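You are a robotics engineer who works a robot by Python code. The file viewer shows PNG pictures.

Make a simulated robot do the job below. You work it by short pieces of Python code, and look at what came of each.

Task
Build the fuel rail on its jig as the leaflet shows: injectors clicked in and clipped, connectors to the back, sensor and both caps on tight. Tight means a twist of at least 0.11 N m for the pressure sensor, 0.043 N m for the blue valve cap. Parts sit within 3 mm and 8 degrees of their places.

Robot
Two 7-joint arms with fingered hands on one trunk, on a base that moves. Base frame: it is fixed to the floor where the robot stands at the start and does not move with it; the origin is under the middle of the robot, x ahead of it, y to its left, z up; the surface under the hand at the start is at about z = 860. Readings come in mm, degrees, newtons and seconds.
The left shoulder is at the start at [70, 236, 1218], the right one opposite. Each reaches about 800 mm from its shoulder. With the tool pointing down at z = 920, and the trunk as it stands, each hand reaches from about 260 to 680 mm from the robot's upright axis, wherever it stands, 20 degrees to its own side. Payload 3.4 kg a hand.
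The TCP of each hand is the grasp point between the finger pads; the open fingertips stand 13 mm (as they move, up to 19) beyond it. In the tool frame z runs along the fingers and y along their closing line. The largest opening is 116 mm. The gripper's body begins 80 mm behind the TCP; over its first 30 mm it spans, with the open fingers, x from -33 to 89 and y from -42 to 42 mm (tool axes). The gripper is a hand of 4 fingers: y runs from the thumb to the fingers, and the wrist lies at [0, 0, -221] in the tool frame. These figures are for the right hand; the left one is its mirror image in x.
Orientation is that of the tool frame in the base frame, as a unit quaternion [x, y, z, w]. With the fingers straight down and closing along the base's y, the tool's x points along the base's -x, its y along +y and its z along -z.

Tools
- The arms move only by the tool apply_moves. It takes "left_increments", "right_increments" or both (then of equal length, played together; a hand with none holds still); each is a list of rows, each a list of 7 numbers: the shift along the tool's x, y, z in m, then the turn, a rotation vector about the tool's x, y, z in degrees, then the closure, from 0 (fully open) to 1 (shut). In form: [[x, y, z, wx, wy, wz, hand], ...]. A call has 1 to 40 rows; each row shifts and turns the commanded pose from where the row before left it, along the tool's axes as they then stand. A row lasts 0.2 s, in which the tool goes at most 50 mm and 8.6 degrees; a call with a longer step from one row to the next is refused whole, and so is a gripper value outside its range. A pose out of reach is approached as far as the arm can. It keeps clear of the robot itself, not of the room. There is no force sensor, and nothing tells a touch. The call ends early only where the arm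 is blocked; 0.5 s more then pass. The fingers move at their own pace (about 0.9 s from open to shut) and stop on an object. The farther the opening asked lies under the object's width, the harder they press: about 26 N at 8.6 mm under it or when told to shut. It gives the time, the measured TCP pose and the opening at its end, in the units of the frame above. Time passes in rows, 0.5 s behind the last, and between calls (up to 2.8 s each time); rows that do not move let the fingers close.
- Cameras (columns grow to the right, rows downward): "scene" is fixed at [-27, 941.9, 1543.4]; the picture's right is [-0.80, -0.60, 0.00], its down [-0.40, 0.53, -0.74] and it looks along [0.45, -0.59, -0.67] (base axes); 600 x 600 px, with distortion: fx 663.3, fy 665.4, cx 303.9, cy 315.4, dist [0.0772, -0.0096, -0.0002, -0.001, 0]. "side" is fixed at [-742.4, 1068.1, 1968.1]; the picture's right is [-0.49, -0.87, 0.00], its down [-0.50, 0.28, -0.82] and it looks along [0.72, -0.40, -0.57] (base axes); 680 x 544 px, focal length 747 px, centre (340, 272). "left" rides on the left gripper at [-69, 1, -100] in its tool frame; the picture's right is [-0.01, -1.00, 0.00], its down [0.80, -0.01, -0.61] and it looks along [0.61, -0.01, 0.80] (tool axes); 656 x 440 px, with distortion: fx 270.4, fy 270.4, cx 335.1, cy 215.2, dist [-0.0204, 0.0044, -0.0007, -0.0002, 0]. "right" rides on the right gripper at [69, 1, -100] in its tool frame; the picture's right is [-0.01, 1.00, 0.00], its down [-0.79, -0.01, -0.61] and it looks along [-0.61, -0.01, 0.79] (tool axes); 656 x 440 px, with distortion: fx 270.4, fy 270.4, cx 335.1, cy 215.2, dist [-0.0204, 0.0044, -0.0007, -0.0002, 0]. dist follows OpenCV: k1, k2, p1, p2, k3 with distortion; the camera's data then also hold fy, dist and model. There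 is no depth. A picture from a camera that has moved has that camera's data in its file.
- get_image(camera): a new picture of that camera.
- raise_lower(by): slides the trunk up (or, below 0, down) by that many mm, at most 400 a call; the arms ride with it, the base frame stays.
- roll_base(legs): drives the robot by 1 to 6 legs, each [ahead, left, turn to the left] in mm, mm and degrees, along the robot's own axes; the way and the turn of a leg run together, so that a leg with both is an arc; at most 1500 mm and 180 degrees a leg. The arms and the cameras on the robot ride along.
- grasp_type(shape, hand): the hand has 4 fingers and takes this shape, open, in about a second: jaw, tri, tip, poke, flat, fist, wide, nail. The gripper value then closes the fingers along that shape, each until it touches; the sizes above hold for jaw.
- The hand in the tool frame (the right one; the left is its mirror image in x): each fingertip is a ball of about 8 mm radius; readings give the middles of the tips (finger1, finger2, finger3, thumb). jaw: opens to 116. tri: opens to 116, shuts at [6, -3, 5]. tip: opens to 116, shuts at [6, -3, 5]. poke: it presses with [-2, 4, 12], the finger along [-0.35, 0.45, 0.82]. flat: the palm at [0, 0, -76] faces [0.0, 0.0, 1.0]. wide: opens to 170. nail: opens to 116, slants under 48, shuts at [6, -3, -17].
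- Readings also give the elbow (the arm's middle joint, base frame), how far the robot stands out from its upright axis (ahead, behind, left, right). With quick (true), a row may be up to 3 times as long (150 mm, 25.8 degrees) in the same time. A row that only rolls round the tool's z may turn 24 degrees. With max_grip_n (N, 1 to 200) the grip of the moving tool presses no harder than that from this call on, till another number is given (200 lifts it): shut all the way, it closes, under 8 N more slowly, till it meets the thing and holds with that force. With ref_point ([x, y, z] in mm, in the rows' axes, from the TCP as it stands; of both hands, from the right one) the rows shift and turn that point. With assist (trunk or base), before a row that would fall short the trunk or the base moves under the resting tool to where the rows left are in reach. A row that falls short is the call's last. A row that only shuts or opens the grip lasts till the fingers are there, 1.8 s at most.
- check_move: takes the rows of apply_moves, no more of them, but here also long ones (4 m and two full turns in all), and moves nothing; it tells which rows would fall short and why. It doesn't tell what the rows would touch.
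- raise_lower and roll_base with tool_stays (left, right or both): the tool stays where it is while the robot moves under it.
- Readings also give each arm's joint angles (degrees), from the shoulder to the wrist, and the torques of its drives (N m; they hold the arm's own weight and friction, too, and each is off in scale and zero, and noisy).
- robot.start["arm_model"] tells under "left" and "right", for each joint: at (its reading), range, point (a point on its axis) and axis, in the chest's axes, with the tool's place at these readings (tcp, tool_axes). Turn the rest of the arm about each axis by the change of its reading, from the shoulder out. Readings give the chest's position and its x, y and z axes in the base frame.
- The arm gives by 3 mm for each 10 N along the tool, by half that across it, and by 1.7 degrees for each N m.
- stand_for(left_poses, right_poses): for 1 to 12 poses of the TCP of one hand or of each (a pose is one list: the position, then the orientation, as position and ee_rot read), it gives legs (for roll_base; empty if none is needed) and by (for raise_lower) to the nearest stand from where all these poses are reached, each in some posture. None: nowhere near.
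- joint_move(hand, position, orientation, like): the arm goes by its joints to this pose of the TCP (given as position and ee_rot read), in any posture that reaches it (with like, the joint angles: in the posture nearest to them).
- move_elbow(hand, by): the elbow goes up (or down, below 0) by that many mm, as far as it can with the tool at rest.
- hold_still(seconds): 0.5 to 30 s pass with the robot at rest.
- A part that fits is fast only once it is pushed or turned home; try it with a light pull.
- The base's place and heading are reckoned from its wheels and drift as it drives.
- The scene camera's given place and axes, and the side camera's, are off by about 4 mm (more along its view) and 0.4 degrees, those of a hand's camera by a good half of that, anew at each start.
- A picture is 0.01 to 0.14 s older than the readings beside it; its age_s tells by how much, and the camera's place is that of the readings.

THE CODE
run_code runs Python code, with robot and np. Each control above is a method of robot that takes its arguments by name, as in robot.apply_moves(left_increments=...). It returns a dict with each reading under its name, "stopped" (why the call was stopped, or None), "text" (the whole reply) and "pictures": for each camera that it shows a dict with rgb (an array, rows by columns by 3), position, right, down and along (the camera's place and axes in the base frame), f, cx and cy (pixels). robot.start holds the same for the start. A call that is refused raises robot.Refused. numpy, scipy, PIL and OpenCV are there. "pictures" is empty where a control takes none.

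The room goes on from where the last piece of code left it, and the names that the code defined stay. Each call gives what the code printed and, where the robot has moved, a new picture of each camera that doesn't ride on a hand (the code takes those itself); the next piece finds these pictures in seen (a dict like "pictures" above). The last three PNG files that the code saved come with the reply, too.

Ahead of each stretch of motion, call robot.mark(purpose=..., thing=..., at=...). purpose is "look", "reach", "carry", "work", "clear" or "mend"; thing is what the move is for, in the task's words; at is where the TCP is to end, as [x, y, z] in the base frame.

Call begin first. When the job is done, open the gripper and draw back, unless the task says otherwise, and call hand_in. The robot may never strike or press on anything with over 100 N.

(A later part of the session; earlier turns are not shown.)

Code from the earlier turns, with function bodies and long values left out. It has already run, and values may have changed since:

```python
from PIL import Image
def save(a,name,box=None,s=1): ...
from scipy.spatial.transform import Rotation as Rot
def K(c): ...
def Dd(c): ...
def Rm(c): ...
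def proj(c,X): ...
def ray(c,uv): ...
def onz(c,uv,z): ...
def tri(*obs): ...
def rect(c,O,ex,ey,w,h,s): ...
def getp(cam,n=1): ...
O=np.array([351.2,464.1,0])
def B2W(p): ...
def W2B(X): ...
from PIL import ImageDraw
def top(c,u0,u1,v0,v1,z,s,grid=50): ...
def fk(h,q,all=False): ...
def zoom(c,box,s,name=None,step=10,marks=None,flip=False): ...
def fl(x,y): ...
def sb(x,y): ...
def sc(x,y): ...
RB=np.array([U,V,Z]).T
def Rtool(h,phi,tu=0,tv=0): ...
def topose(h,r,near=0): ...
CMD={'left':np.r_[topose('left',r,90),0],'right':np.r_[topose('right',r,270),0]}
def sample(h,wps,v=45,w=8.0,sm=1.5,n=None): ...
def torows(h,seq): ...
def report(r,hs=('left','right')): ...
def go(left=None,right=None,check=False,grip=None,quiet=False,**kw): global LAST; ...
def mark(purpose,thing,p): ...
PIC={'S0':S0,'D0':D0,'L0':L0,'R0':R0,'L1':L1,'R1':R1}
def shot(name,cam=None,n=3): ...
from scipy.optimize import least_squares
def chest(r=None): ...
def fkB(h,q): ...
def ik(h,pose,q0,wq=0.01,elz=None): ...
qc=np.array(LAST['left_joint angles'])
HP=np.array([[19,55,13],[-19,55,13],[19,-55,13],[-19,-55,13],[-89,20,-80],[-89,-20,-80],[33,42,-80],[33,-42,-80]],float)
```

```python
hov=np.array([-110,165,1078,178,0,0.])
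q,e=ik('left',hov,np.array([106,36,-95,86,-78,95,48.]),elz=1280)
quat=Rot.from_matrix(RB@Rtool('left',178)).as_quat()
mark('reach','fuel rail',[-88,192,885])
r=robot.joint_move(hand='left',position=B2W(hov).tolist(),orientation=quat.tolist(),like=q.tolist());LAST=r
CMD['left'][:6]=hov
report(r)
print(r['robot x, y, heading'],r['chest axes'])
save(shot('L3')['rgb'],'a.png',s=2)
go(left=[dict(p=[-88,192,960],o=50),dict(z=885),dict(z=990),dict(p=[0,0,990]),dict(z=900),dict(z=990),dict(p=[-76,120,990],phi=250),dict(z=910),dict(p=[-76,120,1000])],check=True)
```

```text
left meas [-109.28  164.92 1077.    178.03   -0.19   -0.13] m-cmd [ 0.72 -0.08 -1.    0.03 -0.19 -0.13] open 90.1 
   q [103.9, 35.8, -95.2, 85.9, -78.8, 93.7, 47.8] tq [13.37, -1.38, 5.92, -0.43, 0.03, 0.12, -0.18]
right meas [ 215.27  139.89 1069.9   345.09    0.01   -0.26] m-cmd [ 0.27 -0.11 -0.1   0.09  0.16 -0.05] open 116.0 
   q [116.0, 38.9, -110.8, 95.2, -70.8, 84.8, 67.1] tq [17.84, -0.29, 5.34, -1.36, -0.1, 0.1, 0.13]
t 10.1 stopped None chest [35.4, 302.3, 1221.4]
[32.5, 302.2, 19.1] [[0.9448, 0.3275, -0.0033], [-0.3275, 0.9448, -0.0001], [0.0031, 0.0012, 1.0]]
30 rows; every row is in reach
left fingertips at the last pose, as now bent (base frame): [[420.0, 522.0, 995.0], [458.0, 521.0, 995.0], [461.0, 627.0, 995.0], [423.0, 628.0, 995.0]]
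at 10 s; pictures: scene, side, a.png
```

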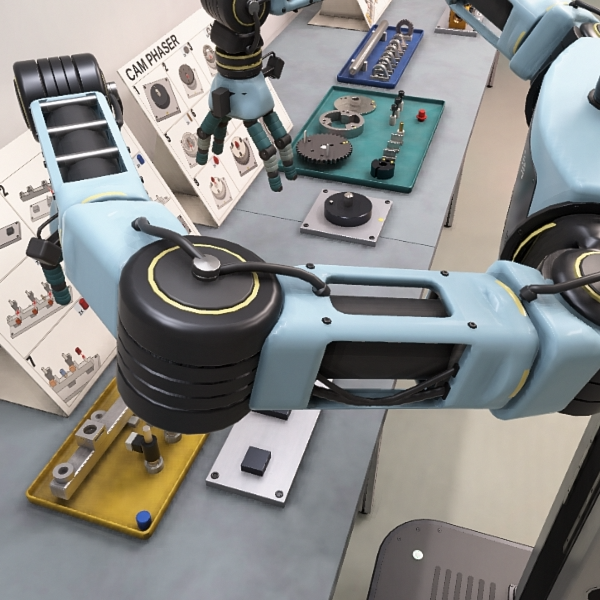

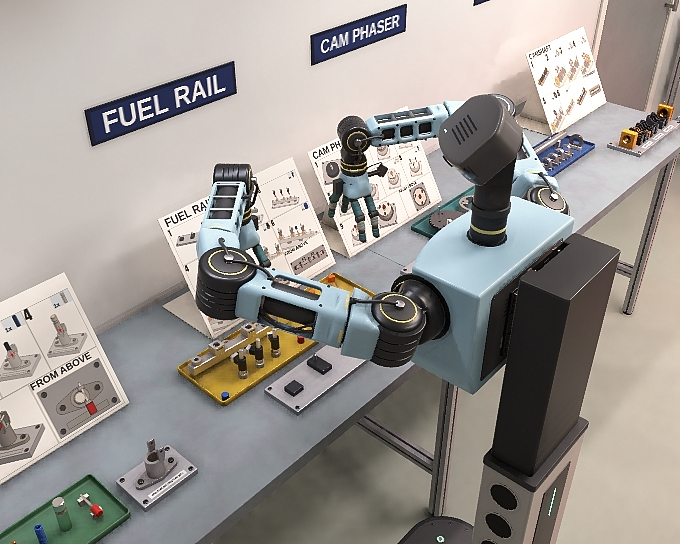

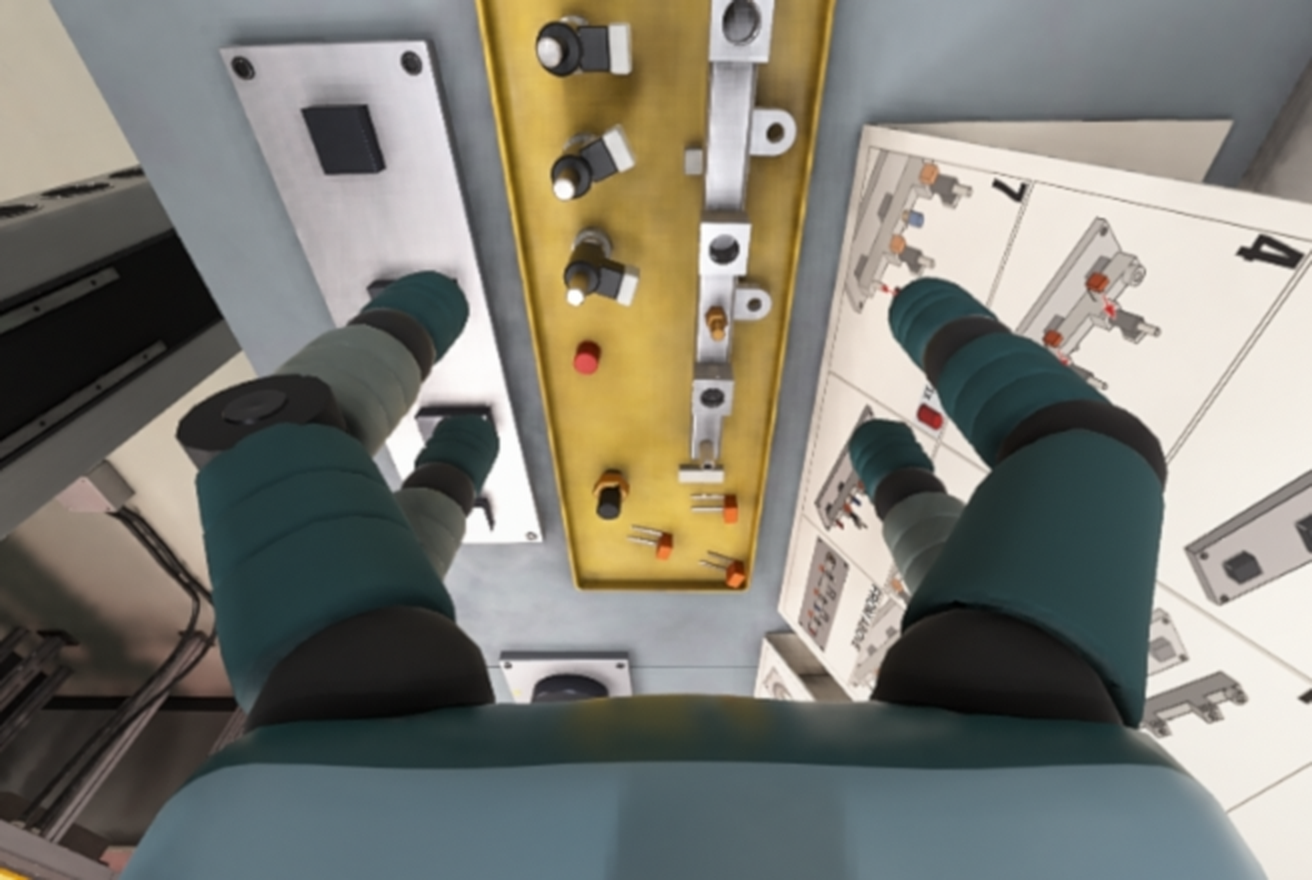

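```python
go(left=[dict(p=[-89,192,975],o=40,phi=178.5),dict(z=958)])
c=shot('L4');save(c['rgb'],'a.png',s=2)
print(LAST['left_fingertips'])
def toolpt(c,h='left'):
    m=c['meas'];R=Rtool(h,*m[3:6])
    return lambda q:B2W(m[:3]+R@np.asarray(q,float)),RB@R
def fingerview(c,x,h='left',s=5):
    f,R=toolpt(c,h)
    a=rect(c,f([x,-90,-80]),R[:,1],R[:,2],180,110,s)
    im=Image.fromarray(a);d=ImageDraw.Draw(im)
    for y in range(-80,90,10):
        d.line([((y+90)*s,0),((y+90)*s,im.height)],fill=(255,255,0) if y==0 else (120,120,120));d.text(((y+90)*s+2,2),str(y),fill=(255,0,255))
    for z in range(-70,30,10):
        d.line([(0,(z+80)*s),(im.width,(z+80)*s)],fill=(120,120,120));d.text((2,(z+80)*s),str(z),fill=(255,0,255))
    return np.array(im)
save(np.vstack([fingerview(PIC['L3'],-19),fingerview(c,-19)]),'b.png')
```

```text
left meas [-87.94 189.13 957.3  178.61  -0.07   0.09] m-cmd [ 1.06 -2.87 -0.7   0.11 -0.07  0.09] open 33.8 
   q [91.9, 28.9, -99.9, 78.2, -86.6, 81.5, 47.2] tq [13.63, -0.25, 5.38, 0.47, -0.13, -0.06, -0.13]
t 11.6 stopped None chest [35.5, 302.0, 1221.4]
[[-19.0, 23.4, 4.4], [18.0, 22.7, 4.1], [18.4, -23.2, 3.7], [-18.9, -25.4, 4.2]]
at 12 s; pictures: scene, side, a.png, b.png
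```

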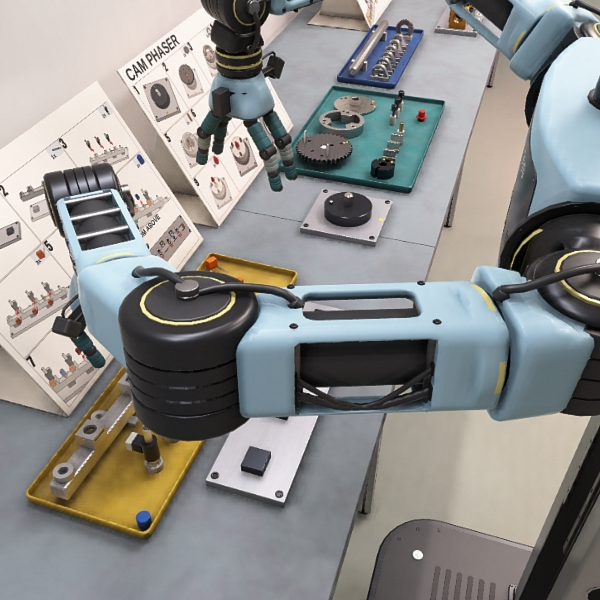

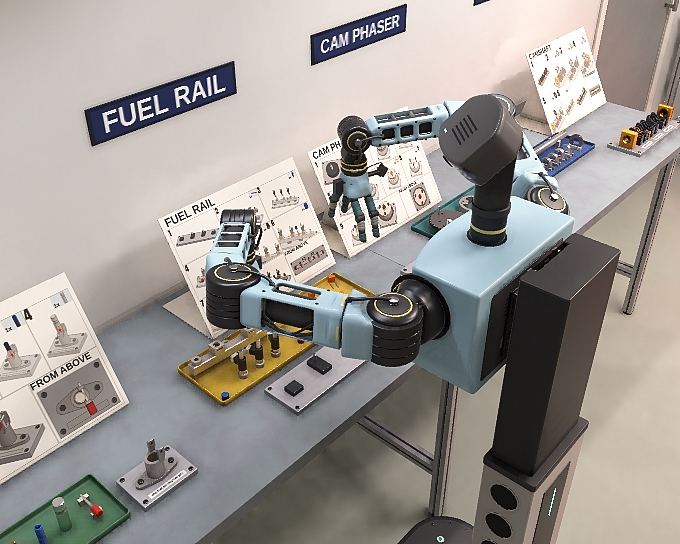

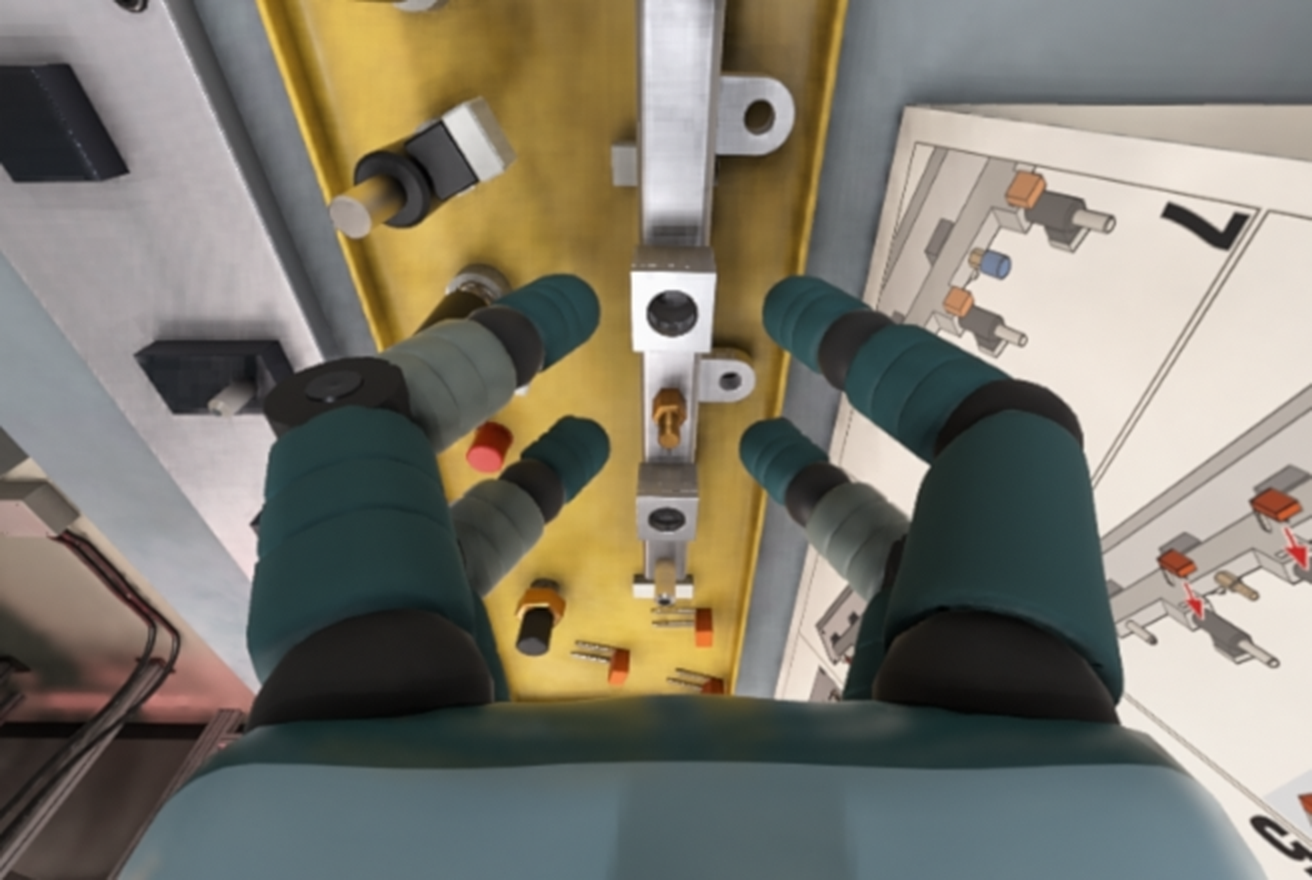

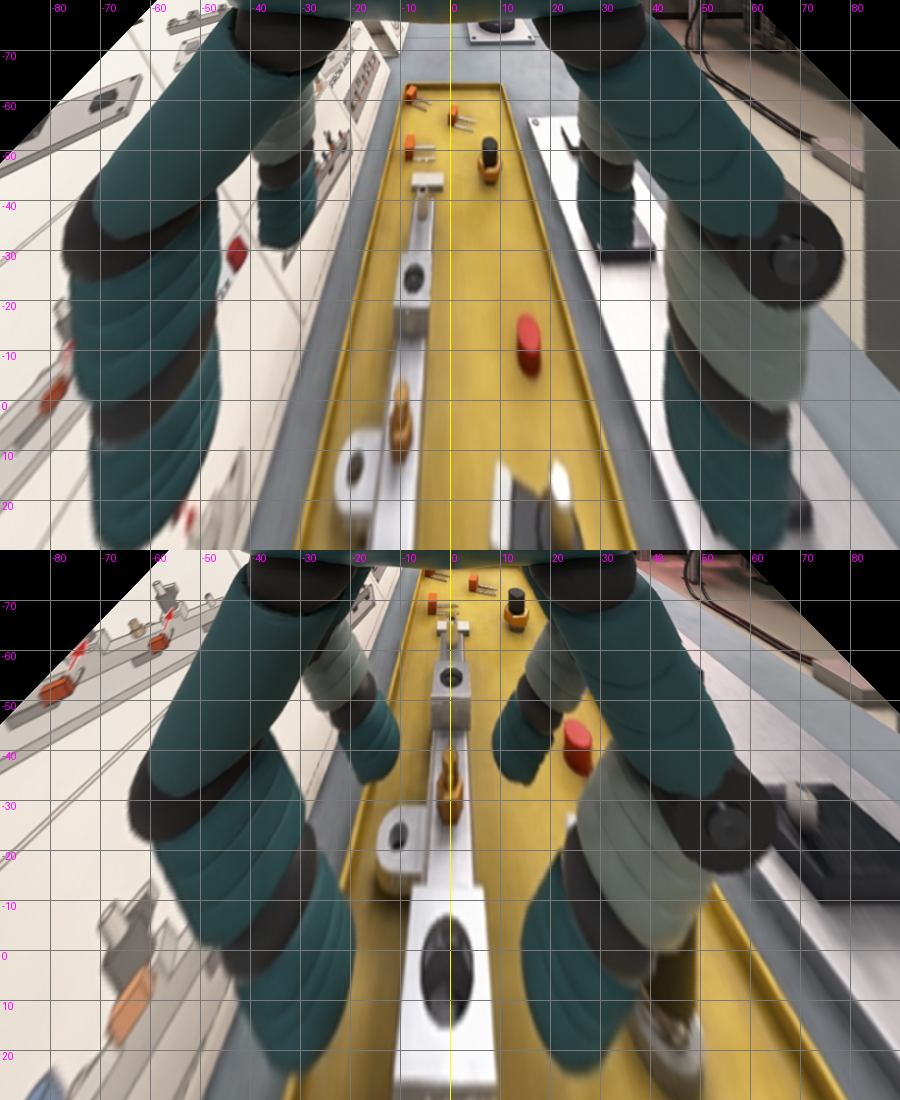

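```python
for n in ['L2','L3','L4','R2']:
    c=PIC[n];h=c['cam'];m=c['meas'];R=Rtool(h,*m[3:6])
    print(n,R.T@(W2B(c['position'])-m[:3]),(Rm(c)@RB@R).round(4).tolist())
    m=c['cmd'];R=Rtool(h,*m[3:6]);print('   cmd',R.T@(W2B(c['position'])-m[:3]))
zoom(PIC['L4'],(150,20,410,230),5.5,'a.png')
zoom(PIC['L3'],(255,0,415,200),6.5,'b.png')
zoom(PIC['L2'],(380,45,570,210),7,'c.png')
```

```text
L2 [-67.97   0.8  -99.9 ] [[-0.009, -1.0, -0.0018], [0.7951, -0.0061, -0.6065], [0.6064, -0.0068, 0.7951]]
   cmd [ -66.39   -2.79 -100.88]
L3 [ -70.31    0.08 -100.97] [[-0.0103, -0.9999, 0.0023], [0.7943, -0.0095, -0.6074], [0.6074, -0.0044, 0.7944]]
   cmd [-69.83  -0.14 -99.8 ]
L4 [ -67.66    0.13 -100.49] [[-0.0082, -1.0, -0.0018], [0.7945, -0.0054, -0.6072], [0.6072, -0.0064, 0.7945]]
   cmd [-66.36   2.98 -99.9 ]
R2 [ 70.09   0.44 -99.01] [[-0.0107, 0.9999, 0.0021], [-0.7945, -0.0072, -0.6072], [-0.6072, -0.0081, 0.7945]]
   cmd [  69.71   -0.53 -100.21]
at 12 s; pictures: a.png, b.png, c.png
```

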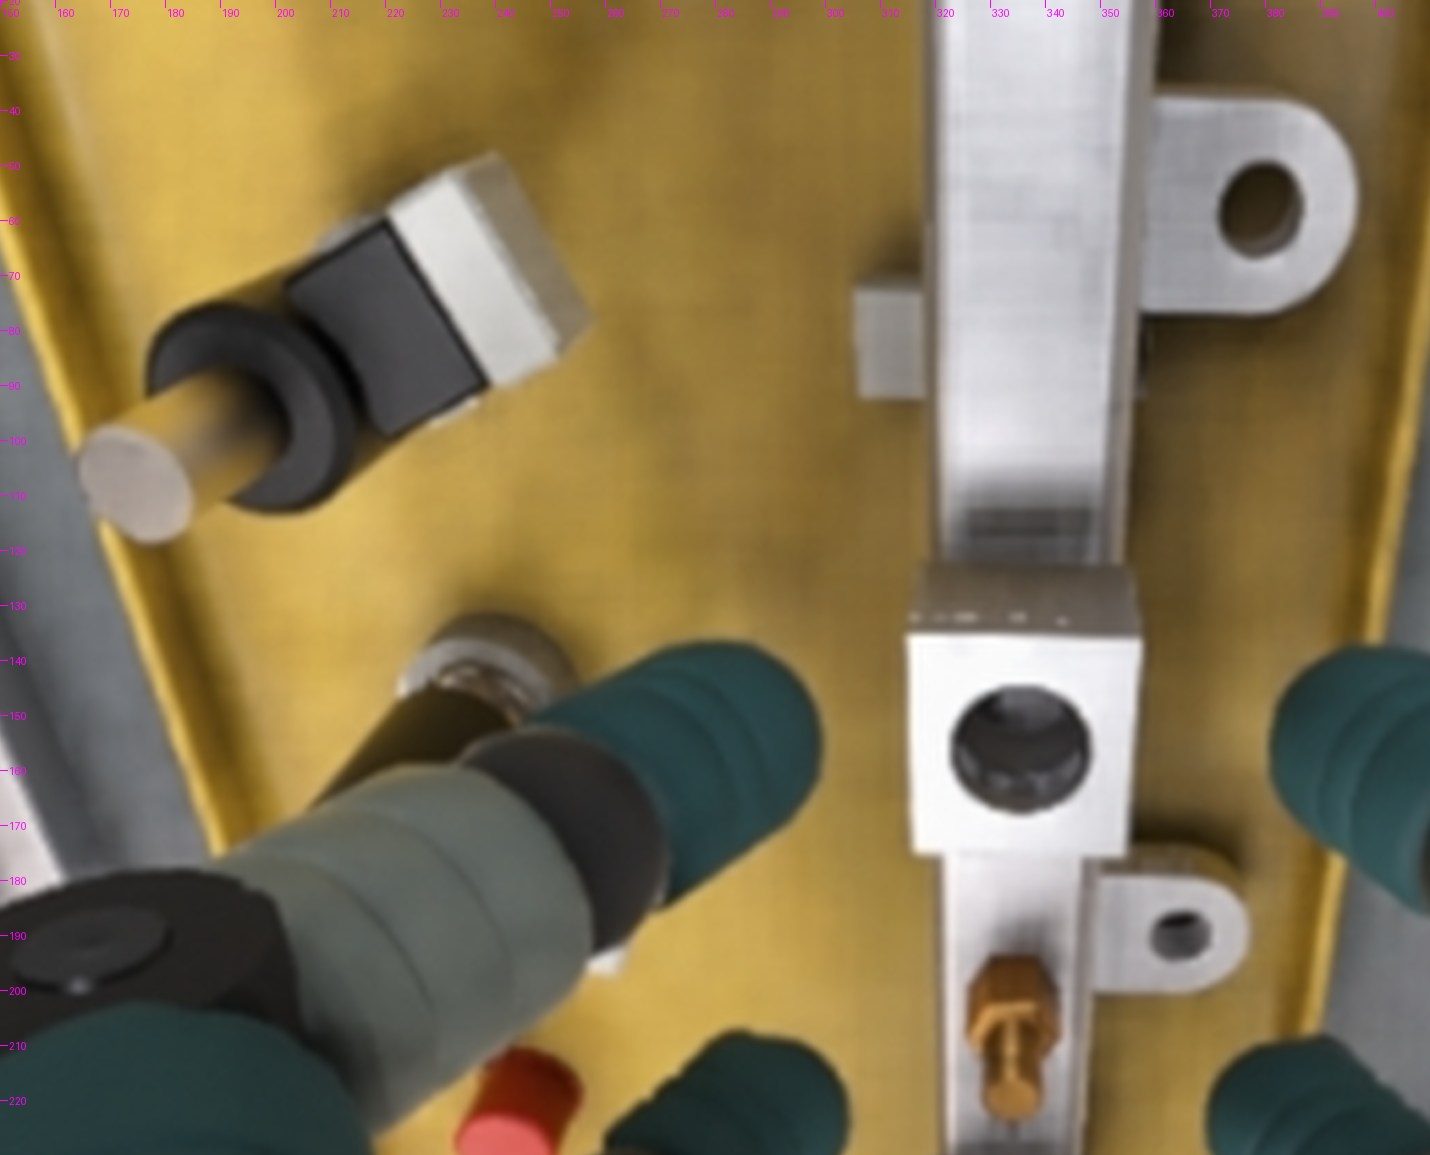

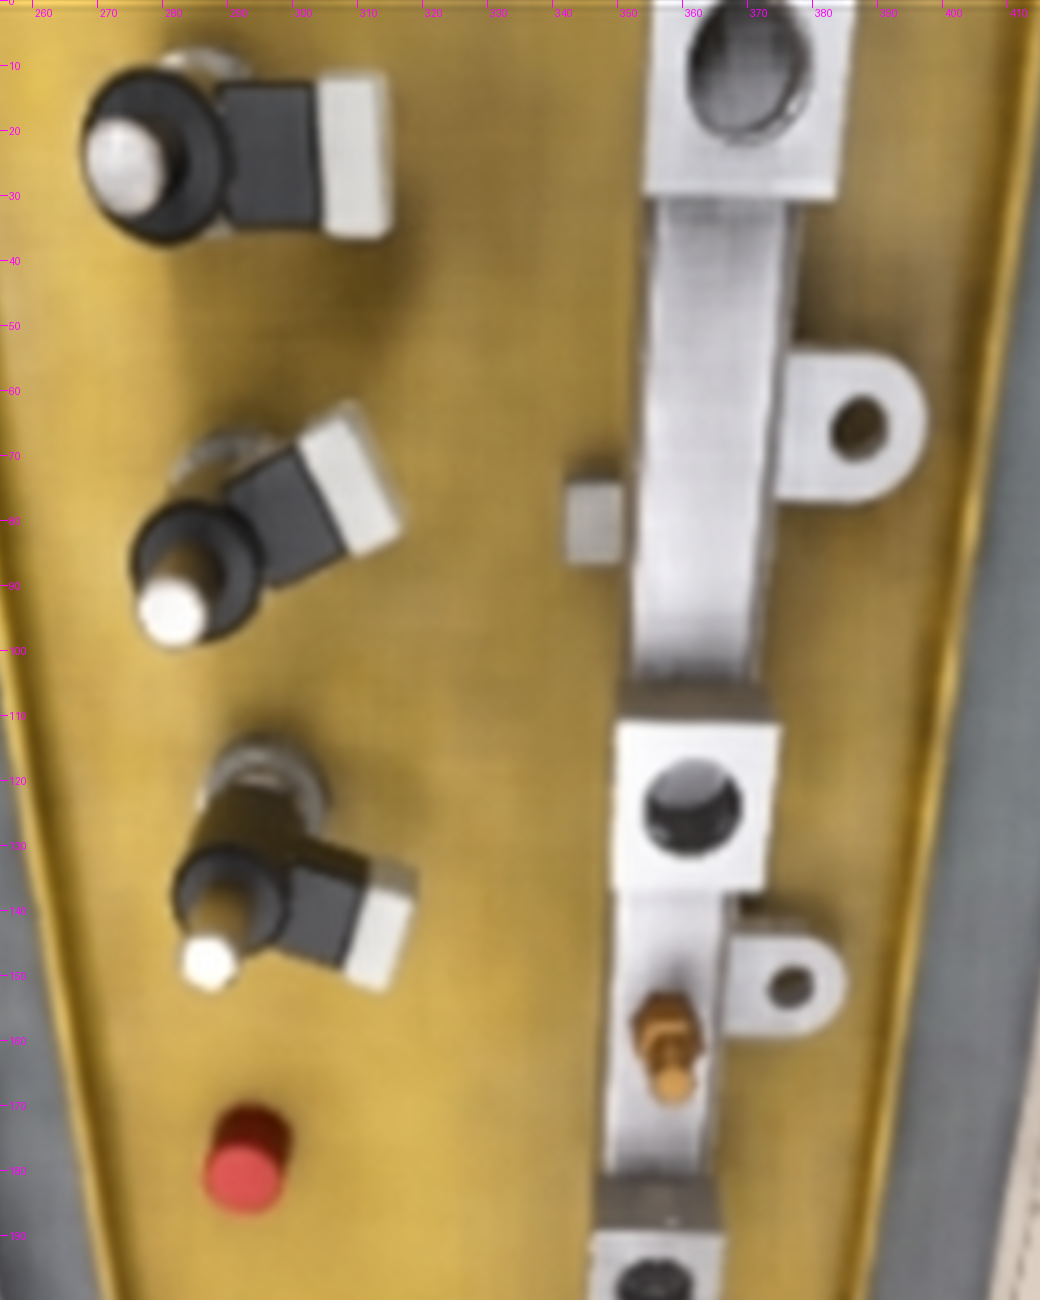

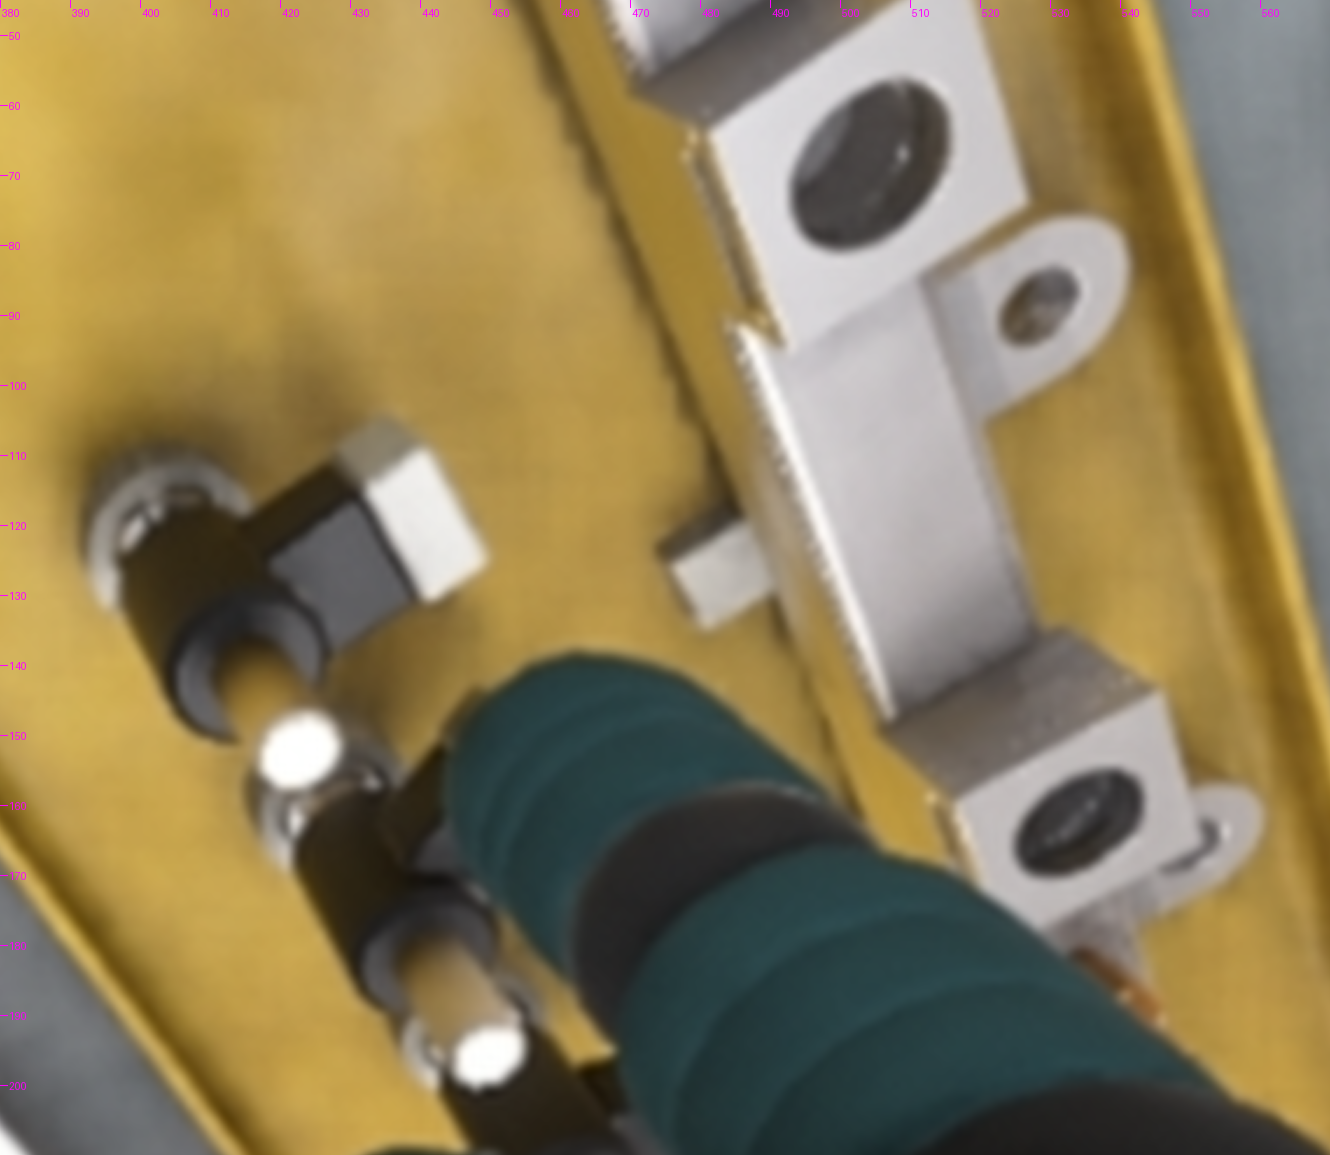

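```python
OBS={}
def add(pic,x0,y0,s,d,flip=None):
    o=OBS.setdefault(pic,{})
    for k,(X,Y) in d.items():
        o[k]=(flip[0]-X/s,flip[1]-Y/s) if flip else (x0+X/s,y0+Y/s)
add('L4',150,20,5.5,dict(earL=(1261,208),cup2=(1021,749),c2FL=(907,634),c2BL=(1142,637),c2FR=(914,853),c2BR=(1129,856),earR=(1181,936),valve=(1012,1097),inj2=(137,484),k2a=(390,215),k2b=(447,170),k2c=(560,348),k2d=(495,388),st1=(854,290),st2=(858,397)))
add('L3',255,0,6.5,dict(cup1=(749,68),c1FR=(644,196),c1BR=(836,198),earL=(859,429),cup2=(693,808),c2FL=(616,721),c2BL=(780,725),c2FR=(611,889),c2BR=(764,891),earR=(791,987),valve=(673,1084),red=(244,1179),inj1=(123,166),inj2=(171,612),inj3=(209,963),
  k1a=(319,75),k1b=(378,73),k1c=(381,238),k1d=(325,236),k2a=(299,444),k2b=(342,413),k2c=(399,532),k2d=(352,556),k3a=(368,886),k3b=(413,899),k3c=(384,992),k3d=(342,978),st1=(565,483),st2=(567,563)))
add('L2',380,45,7,dict(cup1=(870,165),c1FR=(790,347),c1BR=(1031,203),earL=(1039,306),cup2=(1079,822),c2FL=(953,797),c2BL=(1161,689),inj1=(300,749),inj2=(489,1055),k1a=(364,486),k1b=(425,447),k1c=(489,561),k1d=(426,601),st1=(667,564),st2=(707,631)))
add('R1',0,0,6,dict(port=(109,155),cup1=(315,154),cup2=(692,174),cup3=(1070,194),earL=(566,116),earR=(912,134),inlet=(1295,202),red=(1022,589),inj1=(189,473),inj2=(419,482),inj3=(653,490),c2BL=(648,125),c2BR=(756,131),c2FR=(735,236),c2FL=(626,229),k1b=(259,362),k1a=(253,397),k2a=(421,428),k2b=(414,399),k3a=(708,408),k3b=(724,373)),flip=(540,150))
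OBS['S0']=dict(port=sb(258,783),cup1=sb(421,536),cup2=sb(667,229),cup3=sc(235,616),inlet=sc(353,460),earL=sb(477,455),earR=sb(703,170),blue=sb(741,1059),red=sb(1188,158),inj1=sb(760,530),inj2=sb(877,354),inj3=sb(987,189),sens=sc(733,412),sBL=sb(1168,812),sBR=sc(1115,414),pinL=sc(864,990),pinR=sc(1014,684))
def grid(items,name,s=8,hw=16):
    ims=[]
    for pic,(x,y),lab in items:
        x0,y0=int(round(x))-hw,int(round(y))-hw
        im=zoom(PIC[pic] if isinstance(pic,str) else pic,(x0,y0,x0+2*hw,y0+2*hw),s,step=5,marks=[(x,y)]);ImageDraw.Draw(im).text((25,im.height-12),f'{pic if isinstance(pic,str) else ""} {lab} {x:.1f} {y:.1f}',fill=(255,255,0));ims.append(im)
    n=int(np.ceil(np.sqrt(len(ims)*1.2)));w=ims[0].width+4
    G=Image.new('RGB',(n*w,int(np.ceil(len(ims)/n))*w))
    for i,im in enumerate(ims): G.paste(im,(i%n*w,i//n*w))
    G.save(name)
def h2(x,y): return ((x-.5)/2,(y-.5)/2)
new={'L2':dict(blue=h2(665,152),sBL=h2(683.5,347),sFL=h2(572,428),sFR=h2(845,662),pinL=h2(786,521),pinR=h2(856,594)),
 'L3':dict(sBL=h2(412,63),sFL=h2(243,68),sBR=h2(532,536),cup3=h2(712,397),sens=h2(608,508)),
 'L4':dict(cup3=h2(667,519),red=h2(485,455),sens=h2(533,643),pinL=h2(221,405)),
 'R1':dict(blue=fl(217,795),sens=fl(738,760)),
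 'R2':dict(sBR=h2(880.5,229),sFR=h2(1042.5,188),sBL=h2(892.5,595),pinR=h2(928,421),sens=h2(769,376),red=h2(797,484),cup3=h2(691,529),cup2=h2(715,608),inlet=h2(673,468),earR=h2(671,543),blue=h2(841,654))}
grid([(p,xy,k) for p,d in new.items() for k,xy in d.items()],'a.png',s=8,hw=14)
```

```text
at 12 s; pictures: a.png
```

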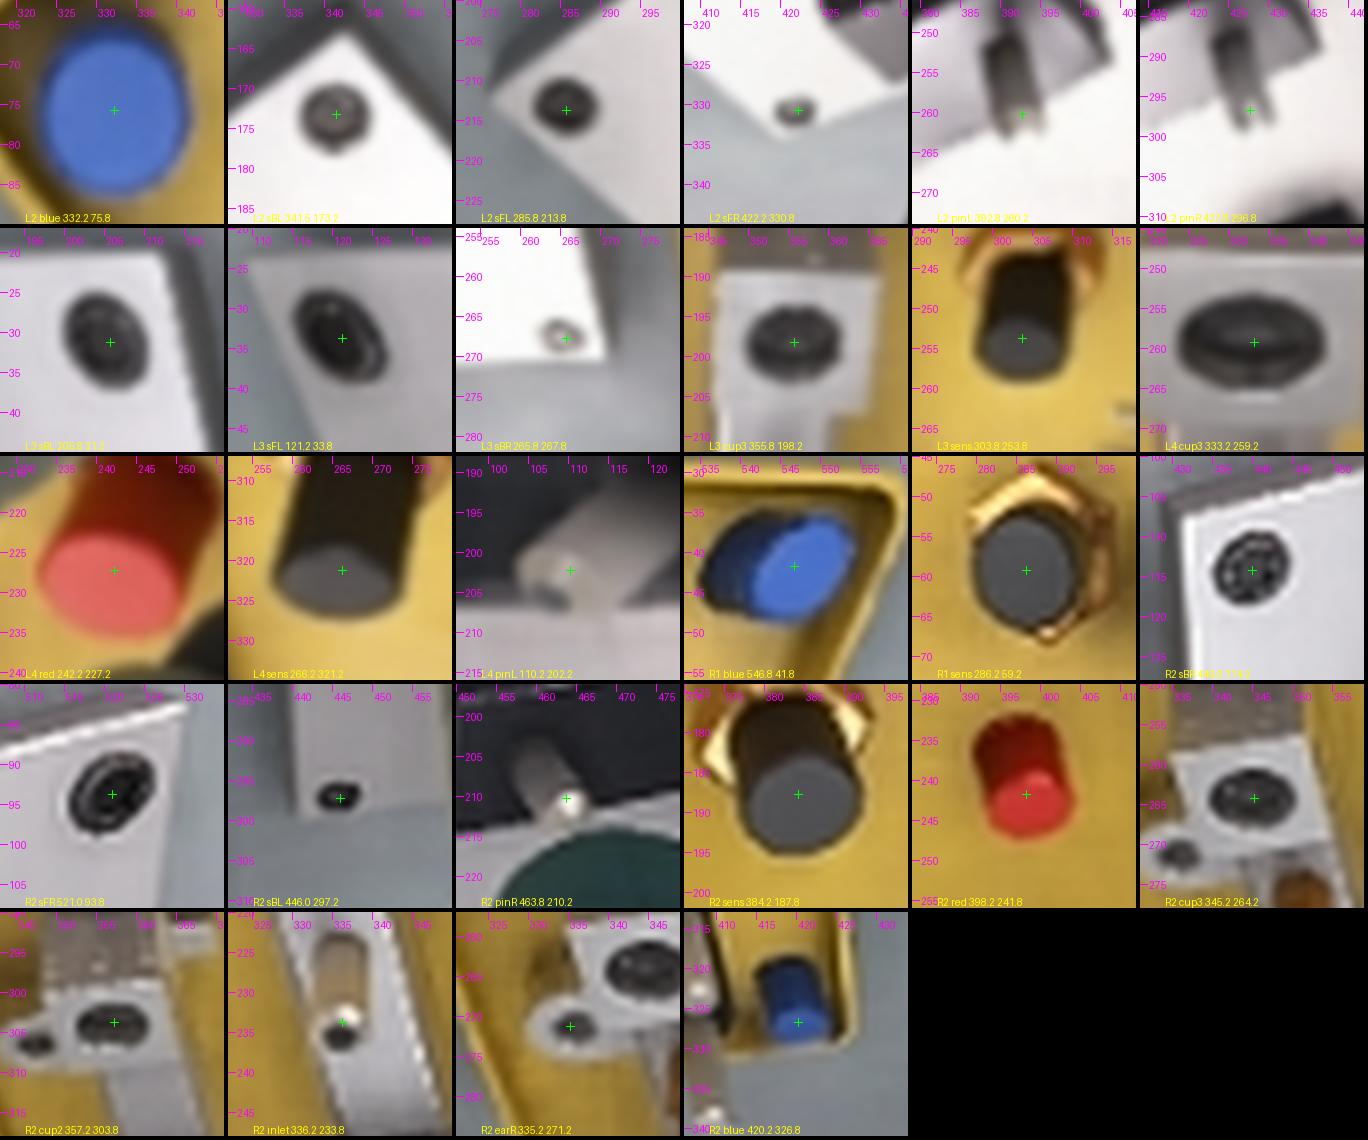

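```python
adj={'L2':dict(blue=(.2,.7),sBL=(-.1,.3),sFL=(0,-.3),sFR=(-.2,.1),pinL=(.2,1.2),pinR=(.3,1)),
'L3':dict(sBL=(-.5,-.1),sFL=(-.1,-.2),sBR=(-.5,-.3),cup3=(0,.2),sens=(-.1,1.3)),
'L4':dict(cup3=(-.2,0),red=(-.2,1.8),sens=(-.5,1.5),pinL=(-1,.8)),
'R1':dict(blue=(.8,0),sens=(-.3,-.3)),
'R2':dict(sBR=(0,-.2),sFR=(-.1,0),sBL=(-.2,-.1),pinR=(-.3,.4),sens=(.2,1.4),red=(.8,1.4),cup3=(-.2,0),cup2=(-.3,.3),inlet=(-.3,1.7),earR=(.4,.2),blue=(.2,.3))}
for p,d in new.items():
    for k,xy in d.items(): OBS.setdefault(p,{})[k]=(xy[0]+adj[p][k][0],xy[1]+adj[p][k][1])
PIC['S0']['cam']='scene';PIC['L1']['cam']='left';PIC['R1']['cam']='right';PIC['R0']['cam']='right';PIC['D0']['cam']='side';PIC['L0']['cam']='left'
MOUNT={k:np.zeros(6) for k in ['left','right','scene','side']};DEL={}
def corr(c,m,d=np.zeros(6)):
    Rc=Rm(c).T   # cam->world
    Rn=Rot.from_rotvec(np.radians(d[3:])).as_matrix()@Rc@Rot.from_rotvec(np.radians(m[3:])).as_matrix()
    o=dict(c);o['position']=c['position']+Rc@m[:3]+d[:3];o['right'],o['down'],o['along']=Rn.T
    return o
def cam(n): return corr(PIC[n],MOUNT[PIC[n]['cam']],DEL.get(n,np.zeros(6)))
PT={}
def ba(pics=None,extra=None,verbose=True,sp=0.7,sr=0.12):
    pics=pics or list(OBS)
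    cnt={}
    for p in pics:
        for k in OBS[p]: cnt.setdefault(k,[]).append(p)
    keys=[k for k in cnt if len(cnt[k])>1]
    for k in keys:
        if k not in PT: PT[k]=W2B(tri(*[(cam(p),OBS[p][k]) for p in cnt[k]])[0])
    cams=sorted({PIC[p]['cam'] for p in pics});hp=[p for p in pics if PIC[p]['cam'] in CMD]
    x0=np.concatenate([MOUNT[c] for c in cams]+[DEL.get(p,np.zeros(6)) for p in hp]+[PT[k] for k in keys])
    idx={p:[i for i,k in enumerate(keys) if k in OBS[p]] for p in pics}
    uv={p:np.array([OBS[p][keys[i]] for i in idx[p]]) for p in pics}
    def un(x):
        M=dict(zip(cams,x[:6*len(cams)].reshape(-1,6)));o=6*len(cams)
        Dl=dict(zip(hp,x[o:o+6*len(hp)].reshape(-1,6)));X=x[o+6*len(hp):].reshape(-1,3);return M,Dl,X
    def f(x,det=False):
        M,Dl,X=un(x);Xw=O+X@RB.T;e=[];E={}
        for p in pics:
            if not len(idx[p]): continue
            c=corr(PIC[p],M[PIC[p]['cam']],Dl.get(p,np.zeros(6)))
            E[p]=proj(c,Xw[idx[p]])-uv[p];rr=E[p].ravel()/0.3
            e.append(rr/(1+(rr/2.5)**2)**.25)
        if det: return E
        for c in cams: e.append(M[c]/(np.array([2,2,2,.25,.25,.25]) if c in CMD else np.array([4,4,7,.4,.4,.4])))
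        for p in hp: e.append(Dl[p]/np.array([sp]*3+[sr]*3))
        if extra: e.append(extra(dict(zip(keys,X))))
        return np.concatenate(e)
    s=least_squares(f,x0,method='lm')
    M,Dl,X=un(s.x);MOUNT.update(M);DEL.update(Dl);PT.update(dict(zip(keys,X)))
    sd=np.sqrt(np.diag(np.linalg.inv(s.jac.T@s.jac)));Ms,Ds,Xs=un(sd)
    E=f(s.x,True)
    for c in cams: print(c,M[c],'+-',Ms[c])
    for p in pics:
        if p not in E: continue
        bad=[(keys[i],E[p][j].round(1).tolist()) for j,i in enumerate(idx[p]) if np.abs(E[p][j]).max()>.8]
        print(p,'rms %.2f'%np.sqrt((E[p]**2).mean()),Dl.get(p,''),bad)
    if verbose:
        for k,x_,s_ in zip(keys,X,Xs):
            if verbose is True or k in verbose: print(k,x_.round(1),s_.round(1))
ba()
```

```text
left [-0.85  1.84  0.43 -0.14  0.15 -0.16] +- [0.94 1.2  1.27 0.13 0.14 0.14]
right [-1.21 -1.43  1.46 -0.07 -0.02 -0.2 ] +- [1.2  1.26 1.4  0.13 0.15 0.14]
scene [-4.7  -4.09 -9.03 -0.01  0.66  0.06] +- [2.42 2.39 2.67 0.15 0.14 0.15]
L4 rms 0.11 [ 0.01  0.11  0.22 -0.03 -0.01  0.05] []
L3 rms 0.17 [ 0.36 -0.26 -0.08 -0.06  0.   -0.03] []
L2 rms 0.20 [-0.37  0.18 -0.05  0.04 -0.04  0.03] []
R1 rms 0.25 [-0.08 -0.22 -0.26 -0.   -0.01  0.01] [('c2FL', [-0.1, 0.8]), ('c2FR', [-0.2, 1.0])]
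S0 rms 0.21  []
R2 rms 0.12 [-0.04  0.11  0.01  0.01 -0.03  0.03] []
earL [-131.3  215.2  881.2] [0.9 0.9 1.8]
cup2 [-84.8 189.8 912. ] [0.9 0.9 1.7]
c2FL [-97.9 178.2 912.2] [0.9 0.9 1.7]
c2BL [-97.4 201.9 912.9] [0.9 0.9 1.7]
c2FR [-72.  177.4 911.1] [0.9 0.9 1.8]
c2BR [-71.3 201.6 911.2] [0.9 0.9 1.8]
earR [-39.3 212.3 877.4] [0.9 0.9 1.8]
valve [-39.4 188.  914.3] [1.4 0.9 2.3]
inj2 [-120.2  119.1  936.4] [0.9 0.9 1.6]
k2a [-135.3  134.3  908.9] [0.9 0.9 1.8]
k2b [-138.7  140.2  909. ] [0.9 0.9 1.8]
k2c [-124.1  147.2  908.9] [1.  1.  2.3]
k2d [-120.8  140.3  908.6] [1.  1.  2.2]
st1 [-122.   170.9  868.6] [0.9 0.9 1.9]
st2 [-111.   170.9  871.4] [0.9 0.9 1.9]
cup3 [  6.3 186.7 908.3] [0.9 0.9 1.7]
red [ -1.9 107.1 879.2] [0.9 1.  1.8]
sens [109.6 113.4 901.6] [1.  1.  1.8]
pinL [-44.   24.2 898.8] [1.  1.1 1.7]
cup1 [-175.6  192.9  915.8] [0.9 0.9 1.7]
c1FR [-163.   180.9  914.1] [1.  0.9 1.8]
c1BR [-162.3  204.2  916. ] [0.9 0.9 1.8]
inj1 [-168.2  120.2  936.4] [1.  0.9 1.7]
inj3 [-72.1 117.8 936.4] [0.9 0.9 1.7]
k1a [-175.8  140.5  908.4] [1.  0.9 1.7]
k1b [-175.9  147.6  909.8] [1.  0.9 1.7]
k1c [-158.8  147.4  908.2] [1.  0.9 1.8]
k1d [-159.1  139.8  908.1] [1.  0.9 1.8]
k3a [-72.1 139.  908.3] [0.9 0.9 1.8]
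k3b [-69.8 146.2 908.5] [0.9 0.9 1.8]
sBL [-163.3   41.8  871.7] [1.  1.1 1.8]
sFL [-163.4  -40.9  870.4] [1.2 1.6 2.2]
sBR [168.6  40.  872.6] [1.2 1.2 1.9]
blue [-241.    94.   877.6] [1.1 1.1 1.8]
sFR [167.7 -42.2 871.8] [1.3 1.5 1.9]
pinR [ 49.8  23.4 897.6] [1.1 1.1 1.7]
port [-231.3  195.3  908. ] [1.1 1.  1.8]
inlet [ 60.9 185.1 907.9] [1.  0.9 1.8]
at 12 s; pictures: none, as the robot has not moved
```

```python
NOM={'left':(np.array([-69,0.7,-100.1]),np.array([[-0.009,-1,0],[0.7946,-0.007,-0.6071],[0.6071,-0.0058,0.7946]])),
     'right':(np.array([69,0.7,-100.1]),np.array([[-0.009,1,0],[-0.7946,-0.007,-0.6071],[-0.6071,-0.0058,0.7946]]))}
def toolof(n):
    c=corr(PIC[n],np.zeros(6),DEL.get(n,np.zeros(6)));h=c['cam'];t,Rc=NOM[h]
    u,s,vt=np.linalg.svd(Rc);Rc=u@vt
    Rw=Rm(c).T@Rc;p=c['position']-Rw@t
    return topose(h,{h+'_position':p,h+'_ee_rot':Rot.from_matrix(Rw).as_quat()},c['cmd'][3] if 'cmd' in c else 0)
for n in ['L2','L3','L4','R2']: print(n,toolof(n)-PIC[n]['cmd'][:6],PIC[n]['meas']-PIC[n]['cmd'][:6])
def onplane(c,uv,p0,nrm):
    d=ray(c,uv)@RB;o=W2B(c['position']);return o+d*((np.asarray(p0)-o)@nrm)/(d@nrm)
c=cam('L4')
a=onplane(c,(336.5,123),PT['c2FL']-[.6,0,0],np.array([1,0,0]));print('rail top at cup left face',a)
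print(W2B(onz(c,(318.2,80),a[2]-1)),W2B(onz(c,(356.8,80),a[2]-1)))
est=(toolof('L4')+PIC['L4']['meas'])/2
CMD['left'][:3]=est[:3]
r=go(left=[dict(p=[-85,191.3,935],phi=178.05,t=[0,2.4],o=33,v=20),dict(p=[-85.5,191.3,915],v=20)])
c=shot('L5');print(toolof('L5')-CMD['left'][:6],LAST['left_fingertips']);save(c['rgb'],'a.png',s=2)
```

```text
L2 [ 3.68  1.09  0.43 -0.13  0.29  0.1 ] [ 3.24  1.83  0.8  -0.15  0.13  0.09]
L3 [-0.08  0.6  -0.12  0.07 -0.35 -0.21] [ 0.72 -0.08 -1.    0.03 -0.19 -0.13]
L4 [ 2.38 -2.11 -0.05  0.11  0.03  0.05] [ 1.06 -2.87 -0.7   0.11 -0.07  0.09]
R2 [ 1.09  1.31  0.04  0.02  0.19 -0.12] [ 0.02  1.03  1.1   0.09  0.06 -0.1 ]
rail top at cup left face [-98.51 190.33 894.69]
[-122.37  180.33  893.69] [-122.12  201.87  893.69]
left meas [-87.41 192.86 915.1  178.03  -0.11   2.57] m-cmd [-1.91  1.56  0.1  -0.02 -0.11  0.17] open 33.9 
   q [88.2, 25.5, -102.3, 74.2, -89.8, 78.8, 46.7] tq [13.58, -0.91, 4.91, 0.23, -0.15, -0.05, -0.14]
t 13.0 stopped None chest [35.7, 302.0, 1221.4]
[-3.06  1.51  0.31 -0.01 -0.1   0.25] [[-19.2, 23.7, 4.1], [18.4, 24.3, 3.6], [19.3, -25.1, 4.6], [-18.9, -25.4, 4.2]]
at 13 s; pictures: scene, side, a.png
```

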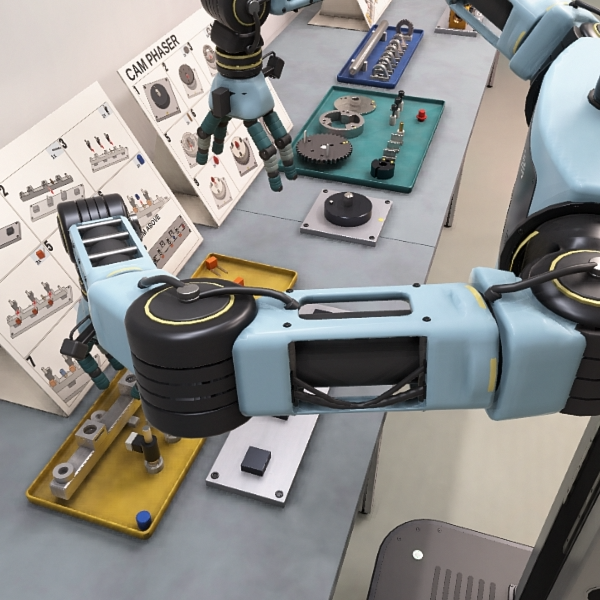

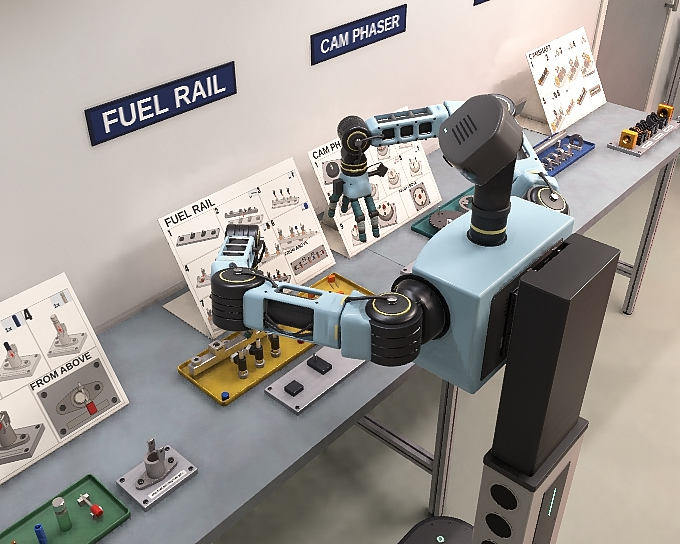

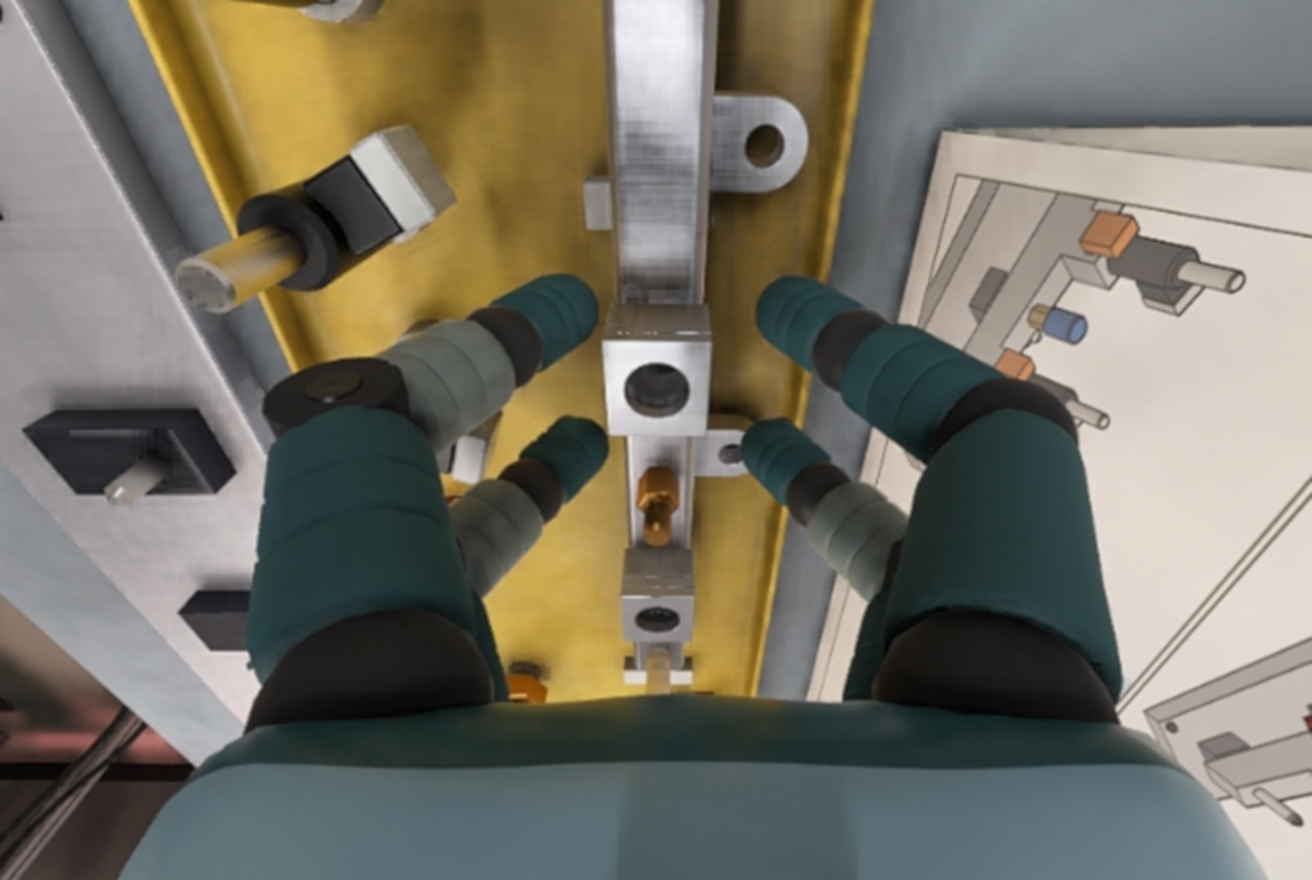

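```python
CMD['left'][:3]-=(est[:3]-PIC['L4']['cmd'][:3]);PIC['L5']['cmd']=CMD['left'].copy()
go(left=[dict(p=[-85,191.5,903],o=30,v=10),dict(p=[-85.4,190.3,890.5],v=8)])
r=go(left=[dict(c=1,n=1)],sm=0.0)
c=shot('L6');print(toolof('L6')-CMD['left'][:6],LAST['left_fingertips']);save(c['rgb'],'a.png',s=2)
```

```text
left meas [-84.42 190.78 891.3  178.03  -0.11   2.57] m-cmd [ 0.98  0.48  0.8  -0.02 -0.11  0.17] open 29.2 
   q [85.9, 24.9, -103.2, 73.4, -91.1, 76.4, 47.0] tq [13.42, -0.98, 4.85, 0.12, -0.12, 0.01, -0.16]
t 14.3 stopped None chest [35.8, 302.0, 1221.4]
left meas [-83.79 190.15 891.6  178.03  -0.11   2.57] m-cmd [ 1.61 -0.15  1.1  -0.02 -0.11  0.17] open 16.7 
   q [85.8, 24.9, -103.2, 73.4, -91.1, 76.3, 47.0] tq [14.58, -0.2, 5.78, 0.09, -0.1, 0.02, -0.16]
t 15.6 stopped None chest [35.8, 302.1, 1221.3]
[-0.76 -1.62  0.79 -0.11 -0.1   0.1 ] [[-18.3, 17.1, 5.1], [19.0, 17.5, 4.4], [19.9, -14.3, 3.8], [-18.6, -14.3, 4.2]]
at 16 s; pictures: scene, side, a.png
```

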